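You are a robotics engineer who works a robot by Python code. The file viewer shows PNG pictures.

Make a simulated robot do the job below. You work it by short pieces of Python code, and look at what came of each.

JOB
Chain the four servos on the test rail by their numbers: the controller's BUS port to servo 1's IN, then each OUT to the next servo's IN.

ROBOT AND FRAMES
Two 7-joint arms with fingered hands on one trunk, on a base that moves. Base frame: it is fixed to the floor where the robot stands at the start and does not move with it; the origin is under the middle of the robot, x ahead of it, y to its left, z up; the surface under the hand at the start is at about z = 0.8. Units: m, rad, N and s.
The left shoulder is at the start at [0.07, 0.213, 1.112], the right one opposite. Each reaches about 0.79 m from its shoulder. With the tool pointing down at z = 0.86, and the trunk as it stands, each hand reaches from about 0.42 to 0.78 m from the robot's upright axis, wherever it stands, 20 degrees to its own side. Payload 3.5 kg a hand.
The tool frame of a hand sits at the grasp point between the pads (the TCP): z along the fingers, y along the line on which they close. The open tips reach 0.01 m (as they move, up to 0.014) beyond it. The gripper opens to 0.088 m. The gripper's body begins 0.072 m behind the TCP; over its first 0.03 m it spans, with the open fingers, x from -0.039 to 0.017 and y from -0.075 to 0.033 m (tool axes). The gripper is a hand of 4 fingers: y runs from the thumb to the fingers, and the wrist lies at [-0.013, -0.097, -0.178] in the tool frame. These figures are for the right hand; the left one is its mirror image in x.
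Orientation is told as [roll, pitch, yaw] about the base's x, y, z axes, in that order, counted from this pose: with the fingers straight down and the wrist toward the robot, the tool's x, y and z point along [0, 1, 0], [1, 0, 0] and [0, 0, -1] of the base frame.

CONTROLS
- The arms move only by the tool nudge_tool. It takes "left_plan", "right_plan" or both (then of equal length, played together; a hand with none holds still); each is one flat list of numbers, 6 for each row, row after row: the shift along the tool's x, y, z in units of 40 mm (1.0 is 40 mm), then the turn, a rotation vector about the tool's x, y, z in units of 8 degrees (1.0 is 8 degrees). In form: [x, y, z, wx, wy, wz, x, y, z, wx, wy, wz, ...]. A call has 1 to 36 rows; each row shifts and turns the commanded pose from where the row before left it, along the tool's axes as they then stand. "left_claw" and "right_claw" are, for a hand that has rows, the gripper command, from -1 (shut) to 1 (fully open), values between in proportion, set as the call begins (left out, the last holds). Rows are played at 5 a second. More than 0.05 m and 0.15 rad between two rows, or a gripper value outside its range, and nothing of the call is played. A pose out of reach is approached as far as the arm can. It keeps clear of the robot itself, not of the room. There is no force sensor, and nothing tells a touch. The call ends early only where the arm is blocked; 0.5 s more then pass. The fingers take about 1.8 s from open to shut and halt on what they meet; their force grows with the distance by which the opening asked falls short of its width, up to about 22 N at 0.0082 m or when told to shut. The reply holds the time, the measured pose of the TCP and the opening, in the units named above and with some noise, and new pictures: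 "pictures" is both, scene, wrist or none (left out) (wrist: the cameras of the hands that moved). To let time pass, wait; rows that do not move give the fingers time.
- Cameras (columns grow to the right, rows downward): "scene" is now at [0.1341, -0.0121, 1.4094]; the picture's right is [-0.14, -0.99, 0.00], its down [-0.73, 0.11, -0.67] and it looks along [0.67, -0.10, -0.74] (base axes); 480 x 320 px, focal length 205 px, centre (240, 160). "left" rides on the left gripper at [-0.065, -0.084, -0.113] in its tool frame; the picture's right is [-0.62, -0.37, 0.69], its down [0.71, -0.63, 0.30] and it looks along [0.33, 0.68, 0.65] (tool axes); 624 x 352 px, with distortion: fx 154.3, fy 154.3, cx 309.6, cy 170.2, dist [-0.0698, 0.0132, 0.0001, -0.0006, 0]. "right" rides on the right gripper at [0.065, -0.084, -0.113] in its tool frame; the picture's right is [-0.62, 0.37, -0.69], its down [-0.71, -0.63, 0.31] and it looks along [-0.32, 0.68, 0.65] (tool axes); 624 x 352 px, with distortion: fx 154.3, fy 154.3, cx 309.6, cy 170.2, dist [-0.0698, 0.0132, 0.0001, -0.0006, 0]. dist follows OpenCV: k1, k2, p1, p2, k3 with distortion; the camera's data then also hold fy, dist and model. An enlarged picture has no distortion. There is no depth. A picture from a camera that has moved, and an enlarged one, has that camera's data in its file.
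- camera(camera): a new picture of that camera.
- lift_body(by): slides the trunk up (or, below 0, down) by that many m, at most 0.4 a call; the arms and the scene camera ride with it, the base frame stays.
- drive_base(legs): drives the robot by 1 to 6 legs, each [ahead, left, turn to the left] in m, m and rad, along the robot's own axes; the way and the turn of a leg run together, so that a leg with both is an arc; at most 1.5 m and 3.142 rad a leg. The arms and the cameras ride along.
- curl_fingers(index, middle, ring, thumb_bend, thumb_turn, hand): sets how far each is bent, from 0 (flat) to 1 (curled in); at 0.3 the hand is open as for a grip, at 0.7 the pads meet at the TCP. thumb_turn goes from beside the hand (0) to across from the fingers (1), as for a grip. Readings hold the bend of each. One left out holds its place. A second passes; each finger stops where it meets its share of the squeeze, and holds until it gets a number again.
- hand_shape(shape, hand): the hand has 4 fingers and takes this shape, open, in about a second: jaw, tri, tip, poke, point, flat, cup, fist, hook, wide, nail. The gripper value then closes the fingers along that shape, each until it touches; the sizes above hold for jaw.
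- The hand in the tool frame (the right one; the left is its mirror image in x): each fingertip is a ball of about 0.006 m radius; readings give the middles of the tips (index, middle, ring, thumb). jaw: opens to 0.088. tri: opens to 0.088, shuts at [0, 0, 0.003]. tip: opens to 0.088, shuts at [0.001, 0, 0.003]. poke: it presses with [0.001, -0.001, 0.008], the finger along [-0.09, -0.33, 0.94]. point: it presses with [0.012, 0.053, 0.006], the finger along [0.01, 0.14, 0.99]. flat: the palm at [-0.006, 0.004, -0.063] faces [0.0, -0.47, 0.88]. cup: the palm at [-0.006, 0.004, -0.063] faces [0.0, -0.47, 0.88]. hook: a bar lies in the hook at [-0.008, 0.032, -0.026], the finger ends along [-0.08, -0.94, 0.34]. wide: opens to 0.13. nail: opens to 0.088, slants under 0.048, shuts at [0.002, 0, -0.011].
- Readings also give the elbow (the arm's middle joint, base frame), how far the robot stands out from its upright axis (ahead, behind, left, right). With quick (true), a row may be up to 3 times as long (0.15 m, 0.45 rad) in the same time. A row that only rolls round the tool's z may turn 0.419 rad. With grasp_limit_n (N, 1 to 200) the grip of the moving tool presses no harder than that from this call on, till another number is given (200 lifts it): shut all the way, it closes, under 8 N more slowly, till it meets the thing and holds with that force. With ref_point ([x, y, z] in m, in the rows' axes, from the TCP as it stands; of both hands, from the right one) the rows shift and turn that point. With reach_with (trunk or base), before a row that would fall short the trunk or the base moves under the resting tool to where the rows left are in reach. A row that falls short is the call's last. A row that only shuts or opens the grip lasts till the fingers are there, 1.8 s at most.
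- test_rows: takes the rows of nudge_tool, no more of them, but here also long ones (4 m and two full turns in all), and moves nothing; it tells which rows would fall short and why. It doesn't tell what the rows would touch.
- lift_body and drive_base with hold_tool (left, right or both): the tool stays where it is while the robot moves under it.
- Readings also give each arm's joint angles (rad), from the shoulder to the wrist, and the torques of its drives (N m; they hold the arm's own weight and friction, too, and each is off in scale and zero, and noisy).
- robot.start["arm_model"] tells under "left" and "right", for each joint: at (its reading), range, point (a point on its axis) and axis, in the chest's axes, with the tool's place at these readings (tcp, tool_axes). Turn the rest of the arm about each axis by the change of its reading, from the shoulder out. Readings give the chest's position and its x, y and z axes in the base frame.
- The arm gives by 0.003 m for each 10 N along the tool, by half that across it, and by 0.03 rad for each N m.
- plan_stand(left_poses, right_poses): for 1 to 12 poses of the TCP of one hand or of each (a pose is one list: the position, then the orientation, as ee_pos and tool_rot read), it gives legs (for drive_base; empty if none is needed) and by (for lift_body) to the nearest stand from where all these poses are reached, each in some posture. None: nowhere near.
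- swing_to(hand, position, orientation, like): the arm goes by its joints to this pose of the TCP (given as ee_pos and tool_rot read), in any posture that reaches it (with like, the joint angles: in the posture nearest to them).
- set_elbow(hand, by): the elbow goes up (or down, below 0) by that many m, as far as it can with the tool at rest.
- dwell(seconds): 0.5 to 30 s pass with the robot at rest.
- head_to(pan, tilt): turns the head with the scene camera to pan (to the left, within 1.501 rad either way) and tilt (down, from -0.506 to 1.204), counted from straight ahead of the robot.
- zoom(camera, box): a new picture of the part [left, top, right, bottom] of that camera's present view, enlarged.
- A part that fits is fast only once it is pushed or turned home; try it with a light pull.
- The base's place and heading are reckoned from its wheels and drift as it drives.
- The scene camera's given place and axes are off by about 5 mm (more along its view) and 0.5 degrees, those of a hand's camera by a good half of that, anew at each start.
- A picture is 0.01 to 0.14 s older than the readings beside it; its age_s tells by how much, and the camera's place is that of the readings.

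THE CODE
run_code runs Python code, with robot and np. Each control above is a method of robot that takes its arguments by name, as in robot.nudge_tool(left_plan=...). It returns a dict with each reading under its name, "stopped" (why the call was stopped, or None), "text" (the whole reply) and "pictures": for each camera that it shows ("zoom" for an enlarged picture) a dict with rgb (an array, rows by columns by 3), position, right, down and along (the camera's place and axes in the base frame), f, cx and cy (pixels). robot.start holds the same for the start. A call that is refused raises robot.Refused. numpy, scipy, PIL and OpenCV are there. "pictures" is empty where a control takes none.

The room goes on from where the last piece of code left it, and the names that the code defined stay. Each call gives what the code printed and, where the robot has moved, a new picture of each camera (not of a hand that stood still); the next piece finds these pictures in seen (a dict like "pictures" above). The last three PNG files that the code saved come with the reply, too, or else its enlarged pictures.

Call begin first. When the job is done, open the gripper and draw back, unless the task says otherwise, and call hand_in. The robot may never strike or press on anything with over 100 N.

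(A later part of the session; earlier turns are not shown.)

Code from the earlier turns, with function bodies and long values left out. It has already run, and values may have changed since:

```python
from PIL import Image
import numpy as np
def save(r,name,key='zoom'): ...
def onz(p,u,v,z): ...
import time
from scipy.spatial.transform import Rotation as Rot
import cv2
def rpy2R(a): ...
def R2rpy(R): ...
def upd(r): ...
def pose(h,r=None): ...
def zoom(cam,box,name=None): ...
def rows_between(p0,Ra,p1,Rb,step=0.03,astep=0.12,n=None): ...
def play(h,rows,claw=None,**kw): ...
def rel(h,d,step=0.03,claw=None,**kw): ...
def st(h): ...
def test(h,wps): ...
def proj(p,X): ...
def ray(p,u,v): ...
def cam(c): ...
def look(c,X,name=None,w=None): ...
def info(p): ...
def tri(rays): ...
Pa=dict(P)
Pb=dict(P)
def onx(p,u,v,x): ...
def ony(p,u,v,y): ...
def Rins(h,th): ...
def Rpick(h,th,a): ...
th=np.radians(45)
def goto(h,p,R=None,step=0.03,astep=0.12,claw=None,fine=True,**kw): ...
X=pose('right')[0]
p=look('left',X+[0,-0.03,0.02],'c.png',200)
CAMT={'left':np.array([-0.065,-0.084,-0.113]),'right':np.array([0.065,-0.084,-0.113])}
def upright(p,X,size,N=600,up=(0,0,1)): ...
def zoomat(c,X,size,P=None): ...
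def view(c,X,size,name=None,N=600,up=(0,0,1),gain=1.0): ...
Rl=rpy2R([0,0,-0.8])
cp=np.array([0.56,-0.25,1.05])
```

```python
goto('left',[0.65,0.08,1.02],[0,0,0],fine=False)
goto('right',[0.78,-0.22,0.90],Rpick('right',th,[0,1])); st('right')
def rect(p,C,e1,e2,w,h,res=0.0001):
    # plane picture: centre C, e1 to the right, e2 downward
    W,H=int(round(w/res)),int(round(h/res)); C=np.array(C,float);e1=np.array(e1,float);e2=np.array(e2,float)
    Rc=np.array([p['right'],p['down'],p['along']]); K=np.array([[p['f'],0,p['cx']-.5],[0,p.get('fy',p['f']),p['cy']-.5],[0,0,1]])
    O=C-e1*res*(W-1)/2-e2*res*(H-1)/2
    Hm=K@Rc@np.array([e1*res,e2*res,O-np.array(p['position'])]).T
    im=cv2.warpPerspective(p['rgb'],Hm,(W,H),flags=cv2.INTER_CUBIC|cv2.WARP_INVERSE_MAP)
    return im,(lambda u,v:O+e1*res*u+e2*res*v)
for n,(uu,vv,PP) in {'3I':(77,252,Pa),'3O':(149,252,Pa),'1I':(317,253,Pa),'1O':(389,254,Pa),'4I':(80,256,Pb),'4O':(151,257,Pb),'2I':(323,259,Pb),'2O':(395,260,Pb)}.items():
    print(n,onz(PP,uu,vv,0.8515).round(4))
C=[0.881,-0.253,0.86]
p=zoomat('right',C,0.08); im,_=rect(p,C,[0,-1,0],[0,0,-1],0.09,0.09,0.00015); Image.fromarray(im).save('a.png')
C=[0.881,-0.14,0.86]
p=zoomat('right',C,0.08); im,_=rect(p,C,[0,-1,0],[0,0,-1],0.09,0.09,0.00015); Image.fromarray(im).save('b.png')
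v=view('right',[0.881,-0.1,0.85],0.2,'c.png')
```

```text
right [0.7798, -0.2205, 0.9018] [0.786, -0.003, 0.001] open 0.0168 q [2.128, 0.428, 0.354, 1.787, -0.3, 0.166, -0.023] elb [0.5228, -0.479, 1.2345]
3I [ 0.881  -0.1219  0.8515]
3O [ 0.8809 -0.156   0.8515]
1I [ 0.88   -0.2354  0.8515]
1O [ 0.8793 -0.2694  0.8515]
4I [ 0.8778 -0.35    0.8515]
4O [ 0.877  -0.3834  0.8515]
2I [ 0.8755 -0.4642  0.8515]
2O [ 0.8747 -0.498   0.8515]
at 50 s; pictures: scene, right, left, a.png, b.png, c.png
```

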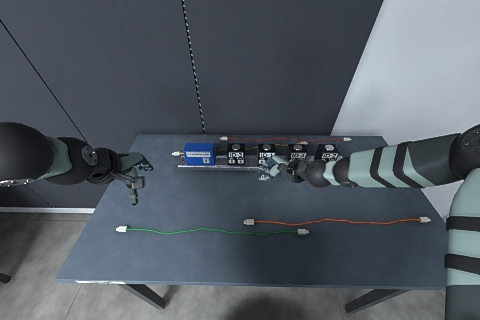

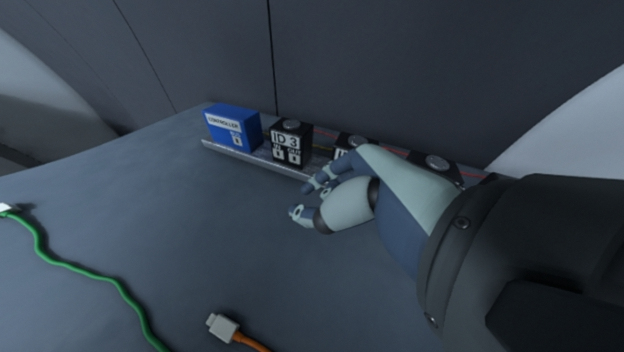

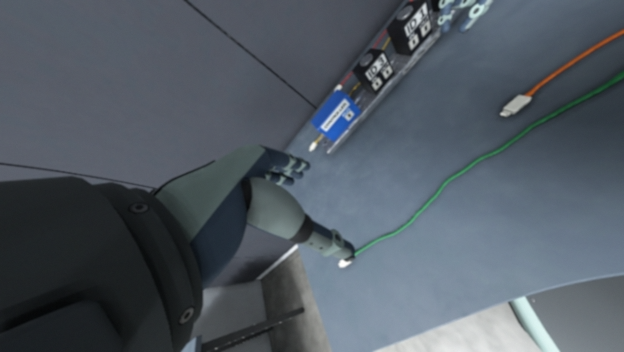

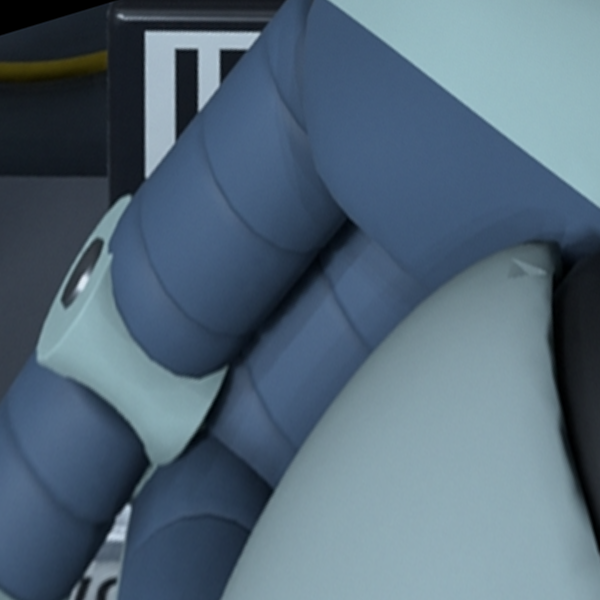

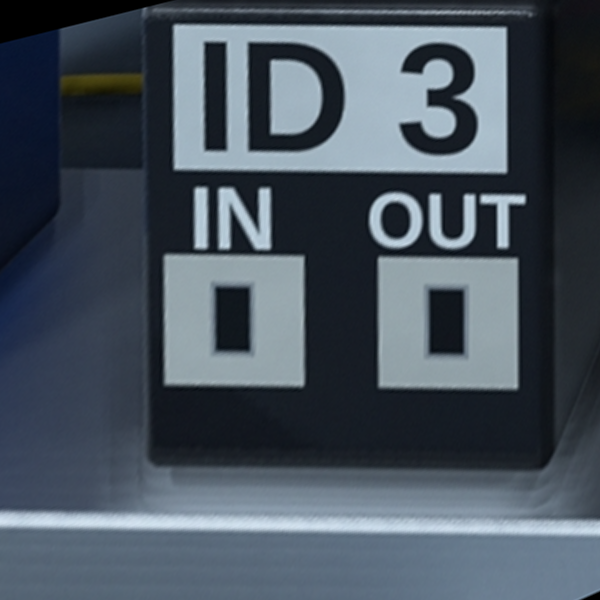

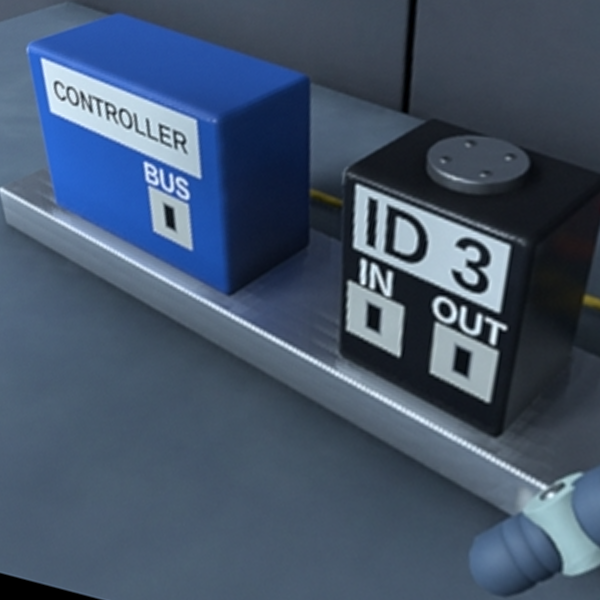

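```python
SOCK={'B':[0.889,-0.012,0.845]}
print(onx(v,171,217,0.888))
SOCK['B']=list(onx(v,171,217,0.888))
for n,(uu,vv,PP) in {'3I':(77,252,Pa),'3O':(149,252,Pa),'1I':(317,253,Pa),'1O':(389,254,Pa),'4I':(80,256,Pb),'4O':(151,257,Pb),'2I':(323,259,Pb),'2O':(395,260,Pb)}.items():
    SOCK[n]=onz(PP,uu,vv,0.845)
def detect_sock(p,C,dbg=None):
    res=0.0001
    im,f=rect(p,C,[0,-1,0],[0,0,-1],0.05,0.05,res)
    g=cv2.GaussianBlur(im[...,0].astype(np.float32),(0,0),1.5)
    t=0.5*(np.percentile(g,93)+np.percentile(g,30))
    m=(g>t).astype(np.uint8)
    mo=cv2.morphologyEx(m,cv2.MORPH_OPEN,np.ones((31,31),np.uint8))
    cs,hi=cv2.findContours(mo,cv2.RETR_CCOMP,cv2.CHAIN_APPROX_NONE)
    best=None
    if hi is None: return None
    for c,hh in zip(cs,hi[0]):
        if hh[3]>=0 or hh[2]<0: continue
        A=cv2.contourArea(c); (cx,cy),(w,h),an=cv2.minAreaRect(c)
        if not(170<w<250 and 170<h<250 and A/(w*h)>0.9): continue
        M=cv2.moments(c); cx,cy=M['m10']/M['m00'],M['m01']/M['m00']
        Mh=cv2.moments(cs[hh[2]]); hx,hy=Mh['m10']/Mh['m00'],Mh['m01']/Mh['m00']
        if np.hypot(hx-cx,hy-cy)>10: continue
        d=np.hypot(cx-250,cy-250)
        if d<150 and (best is None or d<best[0]): best=(d,cx,cy,w,h,hx-cx,hy-cy)
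    if best is None: return None
    return f(best[1],best[2]),best[3:]
OBS=[]
def collect(c,names=None):
    P=cam(c); got=[]
    for n in (names or SOCK):
        C=np.array(SOCK[n]); u,vv=proj(P,C); H,W=P['rgb'].shape[:2]
        d=C-P['position']; D=np.linalg.norm(d)
        if d@P['along']/D<0.45 or not(12<u<W-12 and 12<vv<H-12) or d[0]/D<0.3 or (D>0.42 and c!='scene'): continue
        p=zoomat(c,C,0.05,P); q=detect_sock(p,C)
        if q is None: continue
        Rc=np.array([p['right'],p['down'],p['along']]).T
        dd=Rc.T@(q[0]-p['position']); dd/=np.linalg.norm(dd)
        OBS.append(dict(c=c,n=n,o=np.array(p['position']),Rc=Rc,d=dd,k=collect.k)); got.append((n,q[0].round(4).tolist(),np.round(q[1],0).tolist()))
    collect.k+=1
    return got
collect.k=0
print(collect('right'))
t0=time.time()
for p_,R_ in [([0.78,-0.40,0.90],Rpick('right',th,[0,1])),([0.80,-0.52,0.88],Rpick('right',th,[0,1])),([0.76,-0.45,0.90],[0,0,-0.3]),([0.78,-0.28,0.88],[0,0,-0.3]),([0.72,-0.2,0.9],[0.3,-0.4,-0.6])]:
    goto('right',p_,R_,fine=False); print(collect('right'))
print(time.time()-t0)
```

```text
[ 0.888      -0.03101518  0.85233542]
[('B', [0.888, -0.0307, 0.8517], [214.0, 202.0, -3.0, -2.0]), ('3I', [0.8872, -0.1258, 0.8511], [203.0, 217.0, -2.0, -2.0]), ('3O', [0.8871, -0.159, 0.8508], [204.0, 215.0, -2.0, -2.0])]
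[('3I', [0.8872, -0.1284, 0.8495], [204.0, 214.0, -5.0, -2.0]), ('3O', [0.8871, -0.1611, 0.849], [205.0, 213.0, -6.0, -2.0]), ('1I', [0.8862, -0.2402, 0.8488], [205.0, 216.0, -3.0, -2.0]), ('1O', [0.8855, -0.2741, 0.8491], [205.0, 215.0, -4.0, -2.0]), ('4I', [0.8839, -0.3538, 0.8494], [218.0, 204.0, -2.0, -2.0])]
[('1I', [0.8862, -0.2418, 0.8485], [215.0, 205.0, -6.0, -2.0]), ('1O', [0.8855, -0.2758, 0.8486], [206.0, 214.0, -6.0, -2.0]), ('4I', [0.8839, -0.3559, 0.8488], [205.0, 216.0, -4.0, -2.0]), ('4O', [0.8832, -0.3896, 0.849], [205.0, 215.0, -4.0, -2.0]), ('2I', [0.8816, -0.4696, 0.8492], [205.0, 218.0, -1.0, -2.0]), ('2O', [0.8809, -0.5033, 0.8494], [206.0, 217.0, -2.0, -1.0])]
[('1O', [0.8855, -0.2723, 0.8476], [207.0, 217.0, -3.0, -2.0]), ('4I', [0.8839, -0.3524, 0.8479], [206.0, 221.0, -1.0, -2.0]), ('4O', [0.8832, -0.386, 0.8482], [206.0, 219.0, -1.0, -2.0]), ('2I', [0.8816, -0.4658, 0.8486], [223.0, 206.0, 2.0, -2.0]), ('2O', [0.8809, -0.4992, 0.8488], [205.0, 221.0, 2.0, -2.0])]
[('3I', [0.8872, -0.1254, 0.8511], [216.0, 203.0, -1.0, -2.0]), ('3O', [0.8871, -0.1585, 0.8508], [203.0, 216.0, -2.0, -2.0]), ('1I', [0.8862, -0.2375, 0.8507], [204.0, 219.0, 0.0, -2.0]), ('1O', [0.8855, -0.2708, 0.8509], [204.0, 219.0, 1.0, -2.0])]
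[('B', [0.888, -0.0267, 0.8477], [218.0, 203.0, -1.0, -3.0]), ('3I', [0.8872, -0.1234, 0.8474], [205.0, 221.0, 0.0, -3.0]), ('3O', [0.8871, -0.1571, 0.8472], [205.0, 220.0, -0.0, -3.0]), ('1I', [0.8862, -0.2376, 0.8472], [206.0, 224.0, 1.0, -3.0]), ('1O', [0.8855, -0.2712, 0.8475], [205.0, 222.0, 1.0, -3.0])]
20.963648319244385
at 62 s; pictures: scene, right, 130_zoom.png, 131_zoom.png, 132_zoom.png
```

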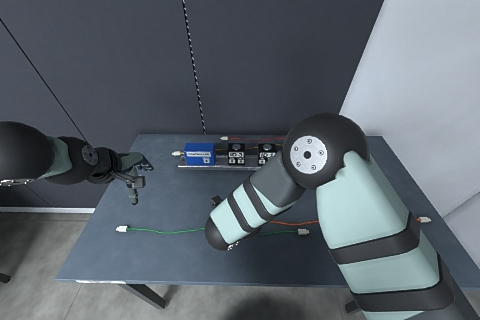

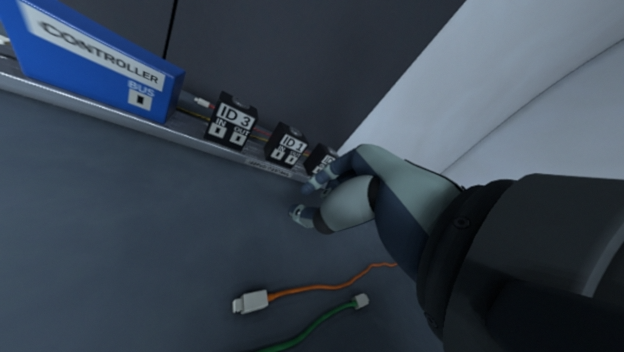

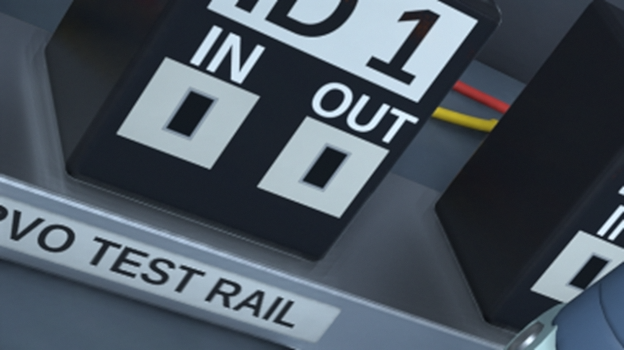

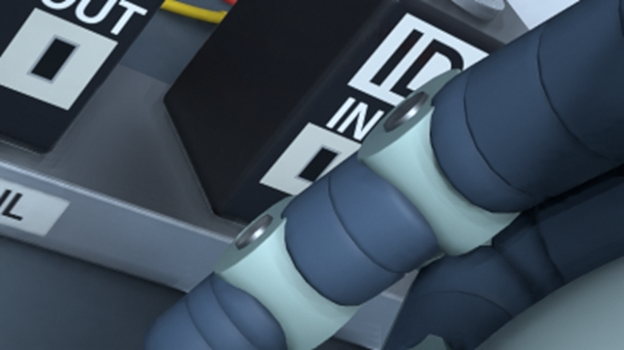

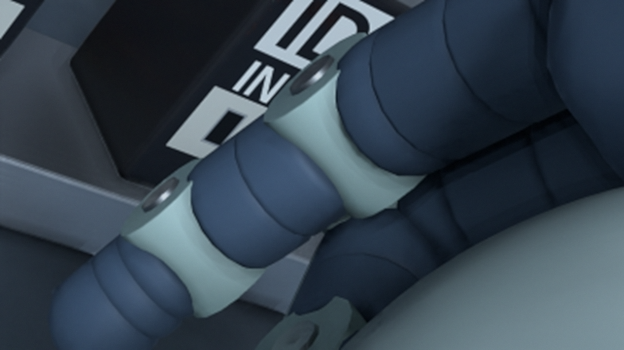

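```python
goto('right',[0.74,-0.25,0.95],Rpick('right',th,[0,1]),fine=False); print(collect('right'))
for p_,R_ in [([0.76,-0.25,0.95],Rins('right',th)),([0.80,-0.15,0.89],Rins('right',th)),([0.80,-0.35,0.89],Rins('right',1.1)),([0.82,-0.25,0.89],Rins('right',th))]:
    goto('right',p_,R_,fine=False); st('right'); print(collect('right'))
Image.fromarray(cam('right')['rgb']).save('a.png')
```

```text
[('B', [0.888, -0.0289, 0.8516], [216.0, 203.0, -3.0, -2.0]), ('3I', [0.8872, -0.1245, 0.8507], [206.0, 217.0, -3.0, -2.0]), ('3O', [0.8871, -0.1578, 0.8502], [206.0, 217.0, -3.0, -1.0])]
right [0.7593, -0.2517, 0.9496] [-1.86, 1.567, 2.065] open 0.0168 q [2.061, 0.855, 0.801, 2.068, 0.204, 0.197, 1.852] elb [0.4731, -0.5779, 1.1924]
[('3I', [0.8872, -0.1289, 0.8502], [204.0, 213.0, -5.0, -1.0]), ('3O', [0.8871, -0.1617, 0.8497], [212.0, 205.0, -6.0, -1.0]), ('1I', [0.8862, -0.2405, 0.8491], [206.0, 216.0, -3.0, -1.0]), ('1O', [0.8855, -0.2743, 0.8494], [205.0, 215.0, -3.0, -1.0]), ('4I', [0.8839, -0.3539, 0.8496], [205.0, 218.0, -1.0, -2.0]), ('4O', [0.8832, -0.3873, 0.8498], [218.0, 205.0, -1.0, -1.0])]
right [0.8001, -0.1491, 0.891] [-2.184, 1.57, 1.742] open 0.0168 q [1.81, 0.464, 0.887, 1.777, 0.126, 0.314, 1.953] elb [0.5488, -0.4773, 1.1563]
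[('B', [0.888, -0.0348, 0.8511], [201.0, 207.0, -6.0, -1.0]), ('3I', [0.8872, -0.1281, 0.8503], [203.0, 212.0, -4.0, -1.0]), ('3O', [0.8871, -0.1607, 0.8497], [203.0, 211.0, -4.0, -1.0]), ('1I', [0.8862, -0.2395, 0.8493], [205.0, 218.0, -1.0, -0.0]), ('1O', [0.8855, -0.2729, 0.8495], [217.0, 206.0, -1.0, -2.0])]
right [0.8003, -0.3496, 0.8881] [0.548, 1.572, -2.123] open 0.0168 q [1.902, 0.935, 0.744, 1.936, 0.105, 0.353, 1.841] elb [0.4629, -0.5898, 1.1554]
[('3I', [0.8872, -0.1311, 0.8499], [203.0, 210.0, -7.0, -2.0]), ('3O', [0.8871, -0.1635, 0.8496], [212.0, 203.0, -7.0, -2.0]), ('1O', [0.8855, -0.2756, 0.8494], [205.0, 214.0, -5.0, -3.0]), ('4I', [0.8839, -0.3553, 0.8496], [205.0, 217.0, -2.0, -2.0]), ('4O', [0.8832, -0.3888, 0.8499], [204.0, 215.0, -2.0, -2.0]), ('2I', [0.8816, -0.4682, 0.85], [219.0, 204.0, 0.0, -2.0]), ('2O', [0.8809, -0.5017, 0.8502], [205.0, 218.0, 0.0, -2.0])]
right [0.8184, -0.25, 0.8925] [2.899, 1.569, 0.544] open 0.0168 q [1.845, 0.707, 0.803, 1.752, 0.054, 0.103, 1.778] elb [0.5116, -0.5428, 1.1608]
[('3I', [0.8872, -0.1312, 0.8515], [202.0, 208.0, -8.0, -1.0]), ('3O', [0.8871, -0.1632, 0.851], [208.0, 201.0, -8.0, -1.0]), ('1I', [0.8862, -0.2411, 0.8505], [204.0, 213.0, -5.0, -0.0]), ('1O', [0.8855, -0.2745, 0.8507], [203.0, 212.0, -4.0, -1.0]), ('4I', [0.8839, -0.3534, 0.8512], [217.0, 201.0, -2.0, 5.0])]
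at 74 s; pictures: scene, right, a.png
```

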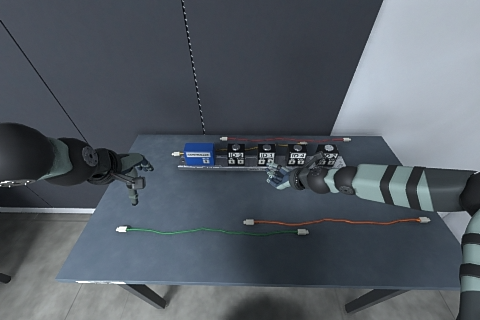

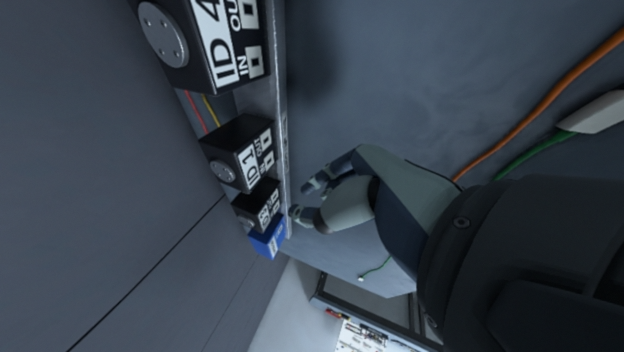

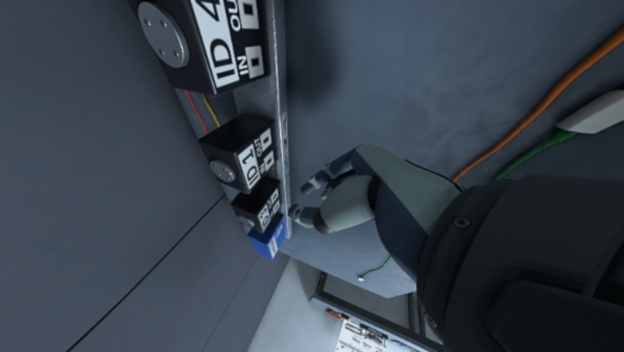

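```python
goto('right',[0.72,-0.45,1.0],Rins('right',th),fine=False)
goto('right',[0.66,-0.55,1.0],Rpick('right',th,[0,1]),fine=False)
upd(robot.hand_shape(shape='tip',hand='left')); play('left',[0]*6,claw=-0.65)
PL=Rpick('left',th,[0,-1])
for p_,R_ in [([0.76,0.0,0.93],PL),([0.80,-0.02,0.88],PL),([0.79,-0.15,0.89],PL),([0.78,-0.28,0.89],PL),([0.76,-0.2,0.90],[0,0,0.3]),([0.78,-0.05,0.88],[0,0,0.3]),([0.72,-0.1,0.9],[-0.3,-0.4,0.4]),([0.74,-0.1,0.95],PL),([0.76,-0.1,0.95],Rins('left',th)),([0.80,-0.15,0.89],Rins('left',th)),([0.80,-0.3,0.89],Rins('left',1.0)),([0.82,-0.22,0.89],Rins('left',th))]:
    goto('left',p_,R_,fine=False); st('left'); print(collect('left'))
print(collect('scene'))
Image.fromarray(cam('left')['rgb']).save('a.png')
```

```text
left [0.7626, 0.0003, 0.9273] [-0.789, -0.002, 0.001] open 0.0181 q [2.049, 0.974, 0.766, 1.868, 0.145, -0.019, -0.391] elb [0.4547, 0.2959, 1.1789]
[('3I', [0.8872, -0.1228, 0.847], [210.0, 226.0, 2.0, -1.0]), ('3O', [0.8871, -0.1574, 0.8464], [210.0, 226.0, 2.0, -1.0]), ('1I', [0.8862, -0.2391, 0.8453], [212.0, 231.0, 4.0, -2.0])]
left [0.8018, -0.0199, 0.8793] [-0.786, -0.001, -0.001] open 0.0181 q [1.857, 0.803, 0.789, 1.66, 0.014, -0.024, -0.379] elb [0.4945, 0.2571, 1.1531]
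[('3I', [0.8872, -0.1203, 0.8494], [226.0, 208.0, 2.0, -1.0]), ('3O', [0.8871, -0.1546, 0.8488], [225.0, 209.0, 2.0, -2.0]), ('1I', [0.8862, -0.2361, 0.8479], [232.0, 209.0, 5.0, -2.0]), ('1O', [0.8855, -0.27, 0.8478], [230.0, 210.0, 4.0, -2.0])]
left [0.787, -0.15, 0.8906] [-0.785, 0.002, -0.001] open 0.0181 q [1.822, 0.531, 0.913, 1.717, 0.122, 0.246, -0.19] elb [0.5438, 0.1913, 1.1652]
[('1I', [0.8862, -0.2379, 0.8477], [210.0, 226.0, 1.0, -2.0]), ('1O', [0.8855, -0.272, 0.8477], [210.0, 225.0, 1.0, -2.0]), ('4I', [0.8839, -0.3527, 0.8476], [210.0, 229.0, 4.0, -2.0]), ('4O', [0.8832, -0.3868, 0.8474], [210.0, 229.0, 4.0, -2.0])]
left [0.7796, -0.2823, 0.8892] [-0.785, 0.002, -0.001] open 0.0181 q [1.768, 0.159, 1.016, 1.529, 0.257, 0.358, 0.017] elb [0.5718, 0.0797, 1.1594]
[('4I', [0.8839, -0.3532, 0.8469], [211.0, 226.0, 1.0, -1.0]), ('4O', [0.8832, -0.3873, 0.8468], [226.0, 210.0, 1.0, -2.0]), ('2I', [0.8816, -0.4687, 0.8464], [212.0, 230.0, 4.0, -2.0]), ('2O', [0.8809, -0.5026, 0.8464], [212.0, 229.0, 3.0, -2.0])]
left [0.7602, -0.1992, 0.9001] [0.006, -0.003, 0.301] open 0.0181 q [2.037, -0.253, 0.991, 1.316, 1.196, 0.012, 0.286] elb [0.536, -0.0388, 1.221]
[('3I', [0.8872, -0.1241, 0.8463], [211.0, 220.0, -3.0, -2.0]), ('3O', [0.8871, -0.1578, 0.8458], [221.0, 210.0, -3.0, -2.0]), ('1I', [0.8862, -0.2388, 0.8449], [211.0, 224.0, -1.0, -2.0]), ('1O', [0.8855, -0.273, 0.8449], [222.0, 210.0, 0.0, -2.0]), ('4I', [0.8839, -0.3545, 0.8448], [228.0, 211.0, 1.0, -3.0]), ('4O', [0.8832, -0.3888, 0.8448], [227.0, 212.0, 1.0, -3.0])]
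left [0.7793, -0.0493, 0.8803] [0.0, 0.002, 0.3] open 0.0181 q [2.063, 0.178, 0.86, 1.655, 1.028, 0.202, 0.168] elb [0.5495, 0.0903, 1.2346]
[('B', [0.888, -0.0295, 0.8496], [207.0, 217.0, -2.0, -2.0]), ('3I', [0.8872, -0.1262, 0.8483], [209.0, 221.0, -1.0, -3.0]), ('3O', [0.8871, -0.1602, 0.8477], [222.0, 209.0, -1.0, -2.0]), ('1I', [0.8862, -0.2414, 0.8468], [212.0, 227.0, 2.0, -3.0])]
left [0.7197, -0.1006, 0.8988] [-0.304, -0.402, 0.406] open 0.0181 q [2.126, -0.155, 0.796, 2.093, 1.36, 0.698, 1.213] elb [0.5328, -0.0045, 1.2446]
[('B', [0.888, -0.0287, 0.8463], [220.0, 205.0, -2.0, -3.0]), ('3I', [0.8872, -0.1257, 0.8456], [207.0, 222.0, -0.0, -3.0]), ('3O', [0.8871, -0.1595, 0.8453], [208.0, 220.0, -1.0, -3.0]), ('1I', [0.8862, -0.2402, 0.8447], [225.0, 207.0, 1.0, -3.0]), ('1O', [0.8855, -0.2742, 0.8447], [208.0, 222.0, 0.0, -4.0]), ('4I', [0.8839, -0.3549, 0.8446], [208.0, 225.0, 2.0, -3.0]), ('4O', [0.8832, -0.3888, 0.8446], [208.0, 224.0, 2.0, -3.0])]
left [0.7402, -0.0991, 0.9508] [-0.785, 0.004, -0.002] open 0.018 q [2.201, 0.663, 0.648, 2.009, 0.061, 0.209, -0.082] elb [0.4878, 0.2294, 1.2353]
[('3O', [0.8871, -0.1549, 0.8485], [223.0, 208.0, -0.0, -1.0]), ('1I', [0.8862, -0.2361, 0.8475], [229.0, 210.0, 2.0, -1.0]), ('1O', [0.8855, -0.2701, 0.8474], [227.0, 210.0, 2.0, -2.0])]
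left [0.7605, -0.1002, 0.9502] [2.239, 1.568, -1.69] open 0.018 q [1.967, 0.754, 0.942, 2.058, 0.279, 0.293, 1.929] elb [0.4981, 0.2426, 1.1844]
[('B', [0.888, -0.0213, 0.8578], [202.0, 214.0, 1.0, -1.0]), ('3I', [0.8872, -0.1166, 0.8564], [202.0, 220.0, 2.0, 1.0]), ('3O', [0.8871, -0.1503, 0.8556], [202.0, 220.0, 2.0, 1.0]), ('1I', [0.8862, -0.2306, 0.8544], [206.0, 228.0, 4.0, -1.0]), ('1O', [0.8855, -0.2641, 0.8544], [207.0, 229.0, 4.0, -1.0])]
left [0.8019, -0.1513, 0.8898] [-2.911, 1.57, -0.557] open 0.018 q [1.766, 0.515, 0.951, 1.777, 0.164, 0.309, 1.897] elb [0.546, 0.1864, 1.1458]
[('B', [0.888, -0.0239, 0.8563], [200.0, 210.0, 0.0, -2.0]), ('3I', [0.8872, -0.1178, 0.855], [217.0, 200.0, 2.0, 0.0]), ('3O', [0.8871, -0.1512, 0.8542], [202.0, 220.0, 1.0, -0.0]), ('1I', [0.8862, -0.2308, 0.8533], [204.0, 227.0, 5.0, -1.0]), ('1O', [0.8855, -0.2639, 0.8533], [205.0, 228.0, 5.0, -1.0]), ('4I', [0.8839, -0.3439, 0.8529], [206.0, 235.0, 9.0, -1.0])]
left [0.8017, -0.3007, 0.8871] [-1.01, 1.567, 1.558] open 0.018 q [1.635, -0.007, 1.18, 1.454, 0.55, 0.593, 2.302] elb [0.5739, 0.0302, 1.1254]
[('3O', [0.8871, -0.156, 0.8526], [204.0, 214.0, -2.0, -2.0]), ('1I', [0.8862, -0.2348, 0.852], [219.0, 204.0, 1.0, -2.0]), ('1O', [0.8855, -0.2681, 0.852], [203.0, 218.0, 1.0, -2.0]), ('4I', [0.8839, -0.3477, 0.8519], [205.0, 224.0, 3.0, -1.0]), ('4O', [0.8832, -0.381, 0.852], [225.0, 206.0, 3.0, -1.0]), ('2I', [0.8816, -0.4611, 0.8518], [206.0, 231.0, 6.0, -2.0]), ('2O', [0.8809, -0.4944, 0.8518], [205.0, 228.0, 6.0, -2.0])]
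left [0.8192, -0.2178, 0.8932] [2.941, 1.562, -0.982] open 0.018 q [1.7, 0.319, 1.045, 1.611, 0.243, 0.337, 1.977] elb [0.5681, 0.1306, 1.1396]
[('3I', [0.8872, -0.1196, 0.8558], [201.0, 213.0, 1.0, -1.0]), ('3O', [0.8871, -0.1524, 0.855], [201.0, 213.0, 1.0, -1.0]), ('1I', [0.8862, -0.2311, 0.8542], [222.0, 201.0, 4.0, 2.0]), ('1O', [0.8855, -0.2642, 0.8542], [203.0, 223.0, 2.0, -0.0]), ('4I', [0.8839, -0.3425, 0.854], [204.0, 230.0, 8.0, -0.0])]
[('B', [0.888, -0.0242, 0.8463], [210.0, 220.0, -1.0, -1.0]), ('3I', [0.8872, -0.1218, 0.8453], [211.0, 222.0, -0.0, -1.0]), ('3O', [0.8871, -0.1558, 0.8448], [221.0, 208.0, -0.0, -1.0]), ('1O', [0.8855, -0.2711, 0.8447], [222.0, 208.0, -2.0, -0.0]), ('4I', [0.8839, -0.3521, 0.8449], [208.0, 225.0, 1.0, -1.0]), ('4O', [0.8832, -0.3863, 0.8451], [208.0, 224.0, 1.0, -1.0]), ('2I', [0.8816, -0.4675, 0.8453], [212.0, 226.0, 1.0, -1.0]), ('2O', [0.8809, -0.5017, 0.8455], [225.0, 212.0, 1.0, -1.0])]
at 110 s; pictures: scene, right, left, a.png
```

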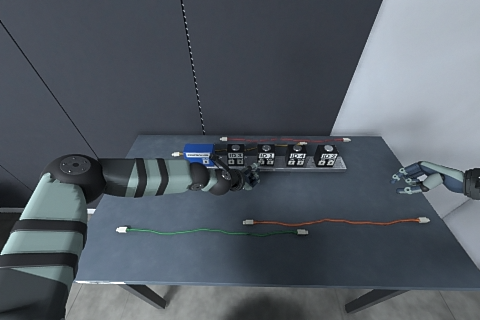

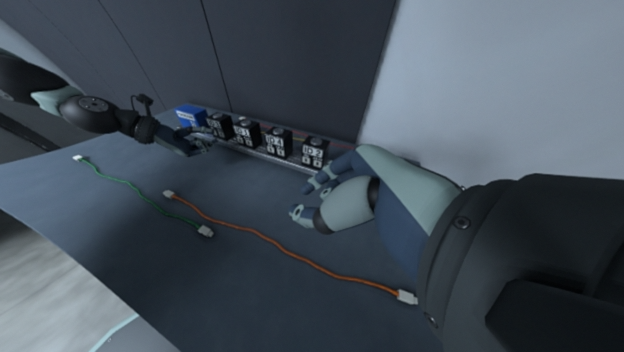

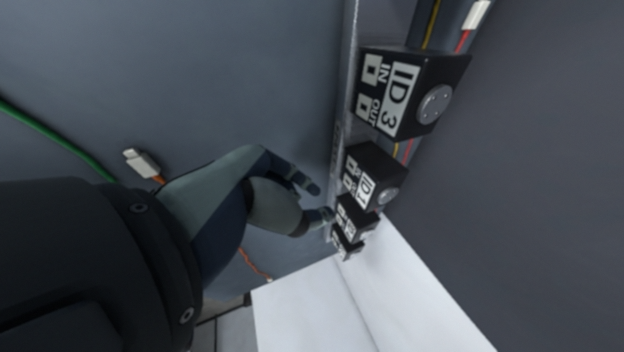

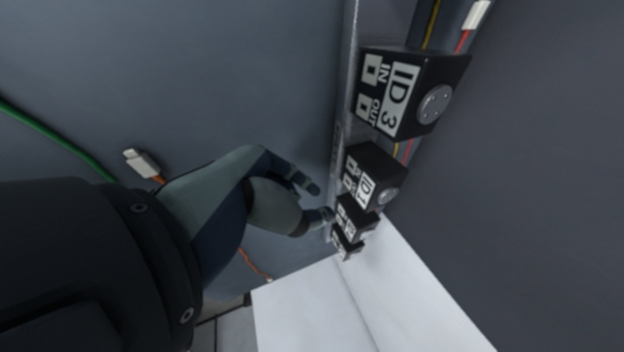

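```python
goto('left',[0.74,-0.05,0.97],Rins('left',th),fine=False)
goto('left',[0.70,0.1,0.97],PL,fine=False)
from scipy.optimize import least_squares
names=list(SOCK); cams=['left','right','scene']
def unpack(x): return {c:x[6*i:6*i+6] for i,c in enumerate(cams)},{n:x[18+3*i:21+3*i] for i,n in enumerate(names)}
def resid(x,full=False):
    E,Xs=unpack(x); out=[]
    for o in OBS:
        e=E[o['c']]; oo=o['o']+o['Rc']@e[:3]; d=o['Rc']@Rot.from_rotvec(e[3:]).apply(o['d'])
        out.append(np.cross(Xs[o['n']]-oo,d)/0.0003)
    if full: return np.array(out)*0.3
    pr=np.concatenate([np.r_[E[c][:3]/0.004,E[c][3:]/0.007] for c in cams])
    return np.r_[np.concatenate(out),pr]
x0=np.r_[np.zeros(18),np.concatenate([SOCK[n] for n in names])]
sol=least_squares(resid,x0,loss='soft_l1',x_scale=0.001)
E,Xs=unpack(sol.x)
for c in cams: print(c,(E[c][:3]*1000).round(2),np.degrees(E[c][3:]).round(3))
for n in names: print(n,Xs[n].round(4))
rs=resid(sol.x,True); ks=np.array([o['k'] for o in OBS])
for k in sorted(set(ks)): print(k,OBS[list(ks).index(k)]['c'],np.linalg.norm(rs[ks==k],axis=1).round(2))
```

```text
left [-1.83 -0.41  4.1 ] [ 0.16   0.112 -0.192]
right [-0.82 -0.26  0.93] [-0.032  0.117  0.088]
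scene [ 1.21 -1.19  4.11] [ 0.178 -0.012  0.141]
B [ 0.8936 -0.0253  0.8461]
3I [ 0.8916 -0.123   0.8462]
3O [ 0.891  -0.1569  0.8461]
1I [ 0.8895 -0.2377  0.8461]
1O [ 0.8889 -0.2717  0.846 ]
4I [ 0.8873 -0.3525  0.8459]
4O [ 0.8867 -0.3867  0.8457]
2I [ 0.8852 -0.4678  0.8457]
2O [ 0.8846 -0.5019  0.8456]
0 right [0.85 0.83 0.85]
1 right [0.2  0.23 0.31 0.29 0.41]
2 right [0.09 0.18 0.04 0.26 0.29 0.25]
3 right [1.15 0.85 0.62 0.44 0.39]
4 right [1.28 1.38 1.52 1.51]
5 right [1.22 1.36 1.37 1.45 1.44]
6 right [1.62 1.29 1.23]
7 right [0.83 0.81 0.68 0.65 0.48 0.25]
8 right [0.7  0.42 0.53 0.45 0.55]
9 right [0.26 0.31 0.44 0.74 0.94 1.03 1.07]
10 right [0.74 0.77 0.77 0.72 0.79]
11 left [0.63 0.53 0.54]
12 left [1.97 1.82 1.65 1.54]
13 left [0.5  0.51 0.87 0.92]
14 left [0.29 0.22 0.17 0.09]
15 left [1.88 1.86 1.86 1.86 1.43 1.23]
16 left [0.32 0.75 0.95 1.15]
17 left [0.64 0.64 0.56 0.43 0.44 0.24 0.07]
18 left [1.73 1.62 1.52]
19 left [0.88 0.91 0.81 0.67 0.6 ]
20 left [0.22 0.24 0.27 0.1  0.12 0.23]
21 left [0.68 0.59 0.6  0.35 0.23 0.28 0.25]
22 left [0.15 0.11 0.14 0.06 0.29]
23 scene [0.03 0.07 0.05 0.03 0.02 0.07 0.03 0.06]
at 117 s; pictures: scene, left
```

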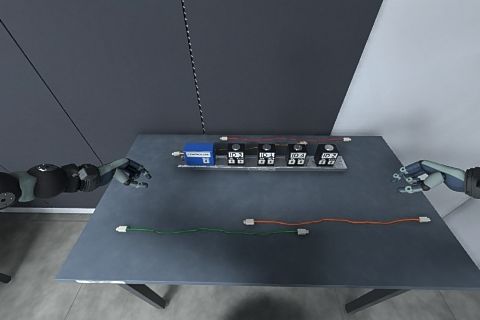

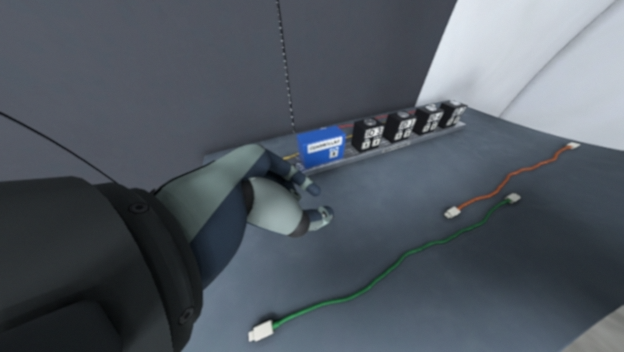

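```python
SOCK={n:Xs[n].copy() for n in names}
def fix(p,c):
    p=dict(p); Rc=np.array([p['right'],p['down'],p['along']]).T; e=E[c]
    p['position']=np.array(p['position'])+Rc@e[:3]; Rn=Rc@Rot.from_rotvec(e[3:]).as_matrix()
    u_,s_,vt=np.linalg.svd(Rn); Rn=u_@vt
    p['right'],p['down'],p['along']=Rn.T; p['cam']=c
    return p
def cam(c): return fix(robot.camera(camera=c)['pictures'][c],c)
def zoom(c,box,name=None):
    p=fix(robot.zoom(camera=c,box=[float(b) for b in box])['pictures']['zoom'],c)
    if name: Image.fromarray(p['rgb']).save(name)
    return p
def sheet(ims,name,cols=None,gain=1.0):
    ims=[np.clip((i['rgb'] if isinstance(i,dict) else i)*float(gain),0,255).astype(np.uint8) for i in ims]
    cols=cols or len(ims); H=max(i.shape[0] for i in ims); W=max(i.shape[1] for i in ims)
    rows=(len(ims)+cols-1)//cols; out=np.zeros((rows*H,cols*W,3),np.uint8)
    for k,i in enumerate(ims): out[k//cols*H:k//cols*H+i.shape[0],k%cols*W:k%cols*W+i.shape[1]]=i
    Image.fromarray(out).save(name)
Xo=np.array([0.664,-0.186,0.80])
vs=view('scene',Xo,0.06)
goto('right',[0.665,-0.25,0.85],Rpick('right',th,[0,1]),fine=False)
goto('left',[0.68,-0.07,0.84],PL,fine=False)
vr=view('right',Xo,0.06); vl=view('left',Xo,0.06)
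sheet([vs,vr,vl],'a.png',gain=1.2)
```

```text
at 123 s; pictures: scene, right, left, a.png
```

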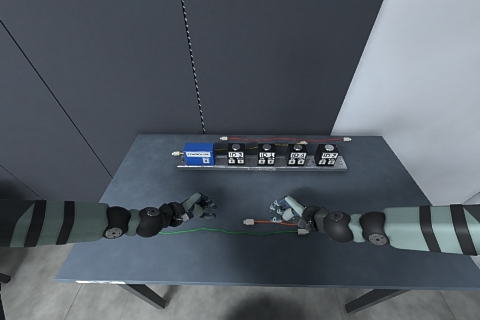

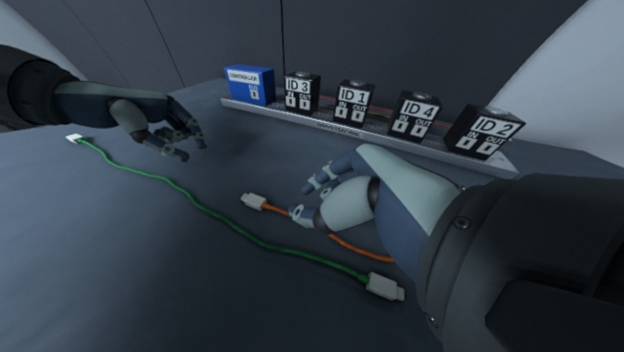

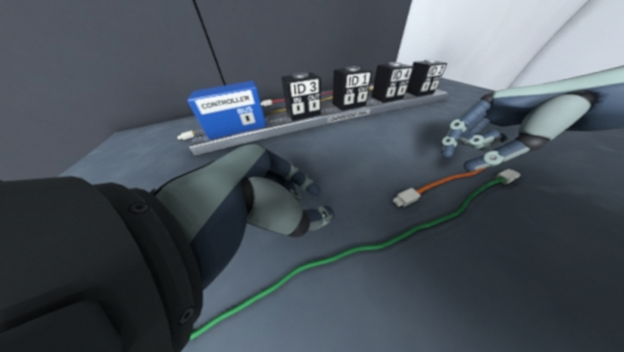

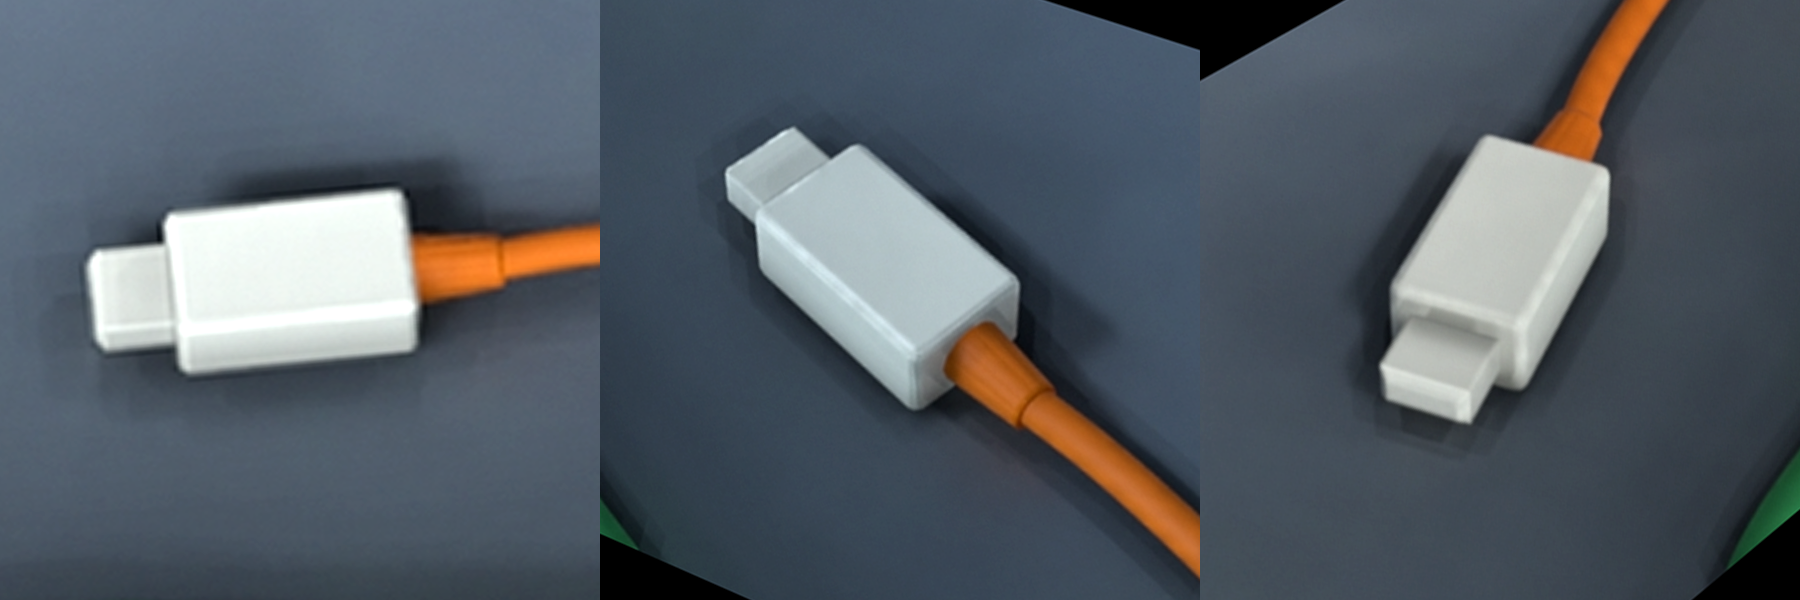

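```python
from scipy.spatial import ConvexHull
import itertools
DIM=dict(L=0.024,W=0.014,T=0.010,Ln=0.008,Wn=0.0095,Tn=0.0045)
def boxpts(x0,x1,w,t,c):
    pts=[]
    for sx,sy,sz in itertools.product((0,1),(-1,1),(-1,1)):
        X=x1 if sx else x0; dx=-c if sx else c
        pts+= [[X,sy*(w/2-c),sz*(t/2-c)],[X+dx,sy*w/2,sz*(t/2-c)],[X+dx,sy*(w/2-c),sz*t/2]]
    return np.array(pts)
def plugparts(D=None):
    D=D or DIM   # plug frame: origin body centre, x to the nose, y wide, z thin
    return boxpts(-D['L']/2,D['L']/2,D['W'],D['T'],0.0006),boxpts(D['L']/2-0.001,D['L']/2+D['Ln'],D['Wn'],D['Tn'],0.0004)
def projN(p,X):
    d=X-np.array(p['position']); z=d@np.array(p['along'])
    return np.c_[p['cx']+p['f']*(d@np.array(p['right']))/z-.5,p['cy']+p['f']*(d@np.array(p['down']))/z-.5]
def sdist(p,c,R,pts,D=None):
    out=[]
    for part in plugparts(D):
        uv=projN(p,c+part@R.T); eq=ConvexHull(uv).equations
        out.append((pts@eq[:,:2].T+eq[:,2]).max(1))
    return np.minimum(*out)
def maskpts(v):
    im=cv2.GaussianBlur(v['rgb'].astype(np.float32),(0,0),1.0); g=im.min(2)
    N=g.shape[0]; t=0.5*(np.median(g)+np.percentile(g[N//3:2*N//3,N//3:2*N//3],60))*0.95
    m=(g>t).astype(np.uint8); m=cv2.morphologyEx(m,cv2.MORPH_CLOSE,np.ones((7,7),np.uint8))
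    cs,_=cv2.findContours(m,cv2.RETR_EXTERNAL,cv2.CHAIN_APPROX_NONE); c=max(cs,key=cv2.contourArea)
    return c[::3,0,:].astype(float)
def draw(v,c,R,col=(255,0,0),gain=1.0,pts=None):
    im=np.clip(v['rgb']*float(gain),0,255).astype(np.uint8).copy()
    for part in plugparts():
        uv=projN(v,c+part@R.T); h=uv[ConvexHull(uv).vertices]
        cv2.polylines(im,[np.round(h*16).astype(np.int32)],True,col,1,cv2.LINE_AA,4)
    if pts is not None:
        for q in pts: cv2.circle(im,(int(round(q[0])),int(round(q[1]))),1,(0,255,0),-1)
    return im
V=[vs,vr,vl]; MP=[maskpts(v) for v in V]
def Rz(a): return Rot.from_euler('z',a).as_matrix()
def f(x):
    D=dict(zip(DIM,x[4:10])); out=[]
    for i,(v,pts) in enumerate(zip(V,MP)):
        out.append(sdist(v,x[:3]+x[10+3*i:13+3*i],Rz(x[3]),pts,D))
    return np.r_[np.concatenate(out),x[10:]/0.0003]
s=least_squares(f,np.r_[Xo,np.pi/2,list(DIM.values()),np.zeros(9)],loss='soft_l1',x_scale=0.001)
print(s.x[:4].round(4),(s.x[4:]*1000).round(2))
DIM=dict(zip(DIM,s.x[4:10]))
sheet([draw(v,s.x[:3]+s.x[10+3*i:13+3*i],Rz(s.x[3]),pts=MP[i]) for i,v in enumerate(V)],'a.png')
```

```text
[ 0.6632 -0.1849  0.8064  1.583 ] [ 2.328e+01  1.370e+01  9.140e+00  7.980e+00  8.830e+00  4.810e+00
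 -3.600e-01 -2.000e-02  4.000e-02  1.400e-01  8.500e-01 -2.860e+00
  1.100e-01 -5.100e-01  4.900e-01]
at 123 s; pictures: a.png
```

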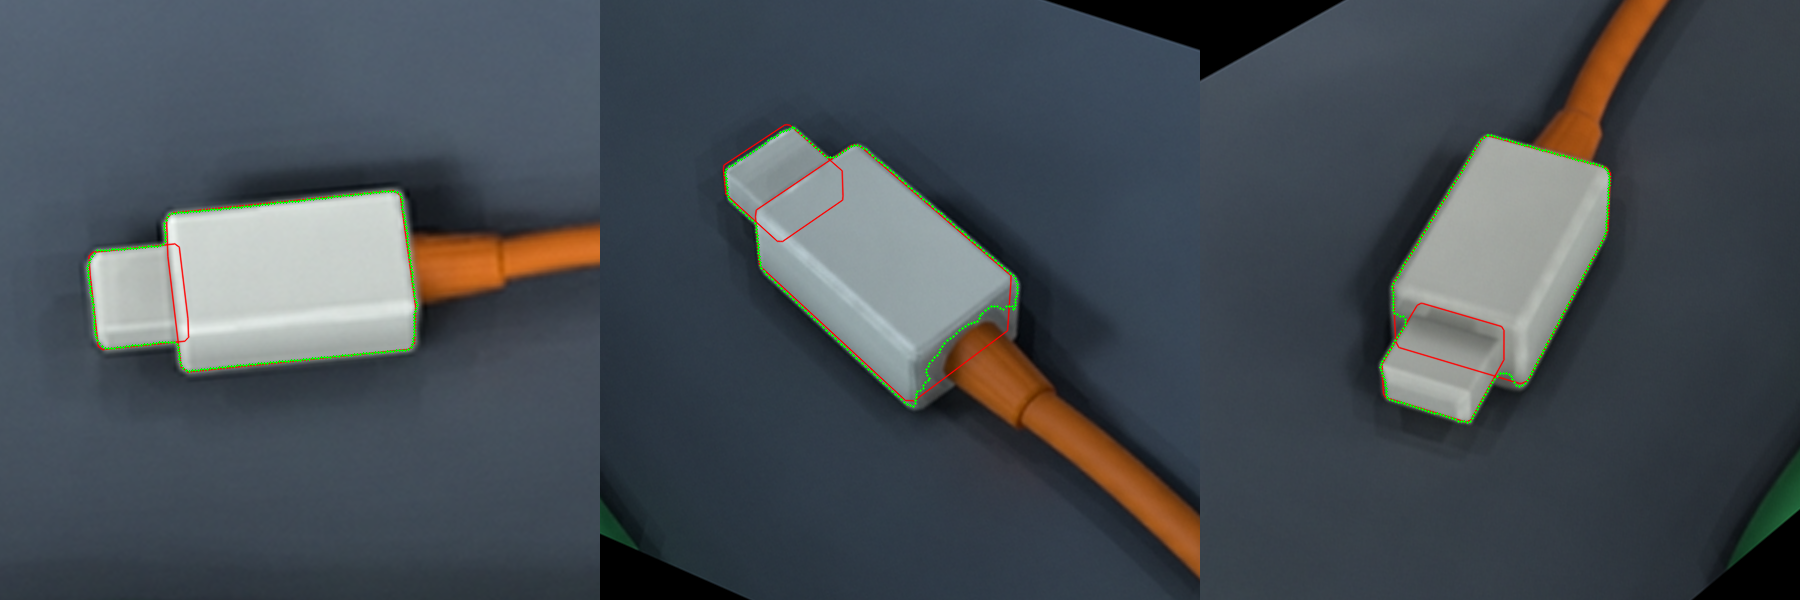

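```python
from scipy.ndimage import map_coordinates
DIM=dict(L=0.024,W=0.014,T=0.010,Ln=0.008,Wn=0.009,Tn=0.0046)
def silpts(v,c,R,gap=5):
    hs=[];eqs=[]
    for part in plugparts():
        uv=projN(v,c+part@R.T); H=ConvexHull(uv); hs.append(uv[H.vertices]); eqs.append(H.equations)
    P=[];Nn=[]
    for k,h in enumerate(hs):
        for a,b in zip(h,np.roll(h,-1,0)):
            l=np.linalg.norm(b-a)
            if l<3*gap: continue
            t=(b-a)/l; n=np.array([t[1],-t[0]])
            for s_ in np.arange(gap,l-gap+1e-6,gap):
                q=a+t*s_
                if (eqs[1-k][:,:2]@q+eqs[1-k][:,2]).max()>4: P.append(q);Nn.append(n)
    return np.array(P),np.array(Nn)
def edges(v,c,R,rng):
    if '_g' not in v: v['_g']=cv2.GaussianBlur(v['rgb'].astype(np.float32),(0,0),1.2)
    im=v['_g']; P,Nn=silpts(v,c,R); ss=np.arange(-rng-5,rng+5.1,0.5); out=[]
    for q,n in zip(P,Nn):
        xy=q+ss[:,None]*n
        pr=np.stack([map_coordinates(im[...,k],[xy[:,1],xy[:,0]],order=1,mode='nearest') for k in range(3)],1)
        g=pr[:,0]; gr=g[:-4]-g[4:]; s2=ss[2:-2]
        ins=pr[np.clip(np.arange(len(gr))-6,0,None)]; sat=(ins.max(1)-ins.min(1))/(ins.max(1)+1)
        sc=gr*(sat<0.27)*(np.abs(s2)<=rng)*np.exp(-0.5*(s2/(1.2*rng))**2)
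        i=int(np.argmax(sc))
        if sc[i]>v.get('thr',5): out.append(q+s2[i]*n)
    return np.array(out).reshape(-1,2)
def fitplug(V,c,R,rngs=(25,14,8,5,4),flat=False,tw=0.0001,pri=(0.004,0.15),dims=False):
    global DIM
    c0=np.array(c,float);R00=R.copy(); n=len(V); x=np.zeros(6+3*n)
    if dims: x=np.r_[x,list(DIM.values())]
    tw=np.repeat(np.broadcast_to(tw,(n,)),3)
    get=lambda x:(c0+x[:3],Rot.from_rotvec(x[3:6]).as_matrix()@R00)
    for rng in rngs:
        c,R=get(x); EP=[edges(v,c+x[6+3*i:9+3*i],R,rng) for i,v in enumerate(V)]
        def f(x):
            c,R=get(x); D=dict(zip(DIM,x[-6:])) if dims else None
            o=[sdist(v,c+x[6+3*i:9+3*i],R,EP[i],D)/max(1,rng/5) for i,v in enumerate(V) if len(EP[i])]
            pr=[x[:3]/pri[0],x[3:6]/pri[1],x[6:6+3*n]/tw]
            if flat: pr+=[np.repeat(R[2,:2]/0.002,5),np.repeat((c[2]-flat)/0.0004,5)]
            return np.concatenate(o+pr)
        x=least_squares(f,x,loss='cauchy',x_scale=np.r_[[1e-4]*3,[1e-2]*3,[1e-4]*(len(x)-6)]).x
        if dims: DIM=dict(zip(DIM,x[-6:]))
    c,R=get(x); fitplug.off=x[6:6+3*n].reshape(n,3)
    fitplug.ims=[draw(v,c+fitplug.off[i],R,gain=1.2,pts=EP[i]) for i,v in enumerate(V)]
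    fitplug.q=[(len(EP[i]),round(float(np.median(np.abs(sdist(v,c+fitplug.off[i],R,EP[i])))),2) if len(EP[i]) else None) for i,v in enumerate(V)]
    return c,R
c,R=fitplug(V,s.x[:3],Rz(s.x[3]),flat=0.805,tw=0.0007,dims=True)
print(c,R.round(3),{k:round(v*1000,2) for k,v in DIM.items()},fitplug.off*1000,fitplug.q)
sheet(fitplug.ims,'a.png')
for i in range(6):
    r=upd(robot.dwell(seconds=0.5)); print(r['right_ee_pos'],r['right_tool_rot'],r['left_ee_pos'],r['left_tool_rot'],cam('right')['position'].round(4))
```

```text
[ 0.66322497 -0.18502527  0.80502647] [[-0.011 -1.    -0.   ]
 [ 1.    -0.011  0.   ]
 [-0.    -0.     1.   ]] {'L': np.float64(23.75), 'W': np.float64(13.73), 'T': np.float64(9.67), 'Ln': np.float64(7.78), 'Wn': np.float64(9.47), 'Tn': np.float64(4.11)} [[ 0.35450147  0.06086948 -0.12630461]
 [-1.35514929 -1.41349719  1.4112771 ]
 [ 0.00378909  0.24055027  2.1048601 ]] [(163, 0.46), (137, 0.02), (143, 0.04)]
[0.6629, -0.25, 0.8469] [0.78, 0.001, -0.002] [0.6803, -0.0722, 0.839] [-0.785, 0.0, 0.001] [ 0.5795 -0.2821  0.9734]
[0.6629, -0.25, 0.8469] [0.78, 0.001, 0.0] [0.6804, -0.0722, 0.8391] [-0.785, 0.0, 0.001] [ 0.5795 -0.2821  0.9734]
[0.6629, -0.25, 0.847] [0.78, 0.001, -0.002] [0.6803, -0.0722, 0.839] [-0.785, 0.0, 0.001] [ 0.5795 -0.2821  0.9734]
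[0.6629, -0.25, 0.847] [0.78, 0.001, -0.002] [0.6803, -0.0722, 0.839] [-0.785, 0.0, 0.001] [ 0.5795 -0.2821  0.9734]
[0.6629, -0.25, 0.847] [0.78, 0.001, -0.002] [0.6803, -0.0723, 0.839] [-0.785, 0.0, 0.001] [ 0.5795 -0.2821  0.9734]
[0.6629, -0.25, 0.8469] [0.78, 0.001, -0.002] [0.6803, -0.0722, 0.839] [-0.785, 0.0, 0.001] [ 0.5795 -0.2821  0.9734]
at 126 s; pictures: scene, a.png
```

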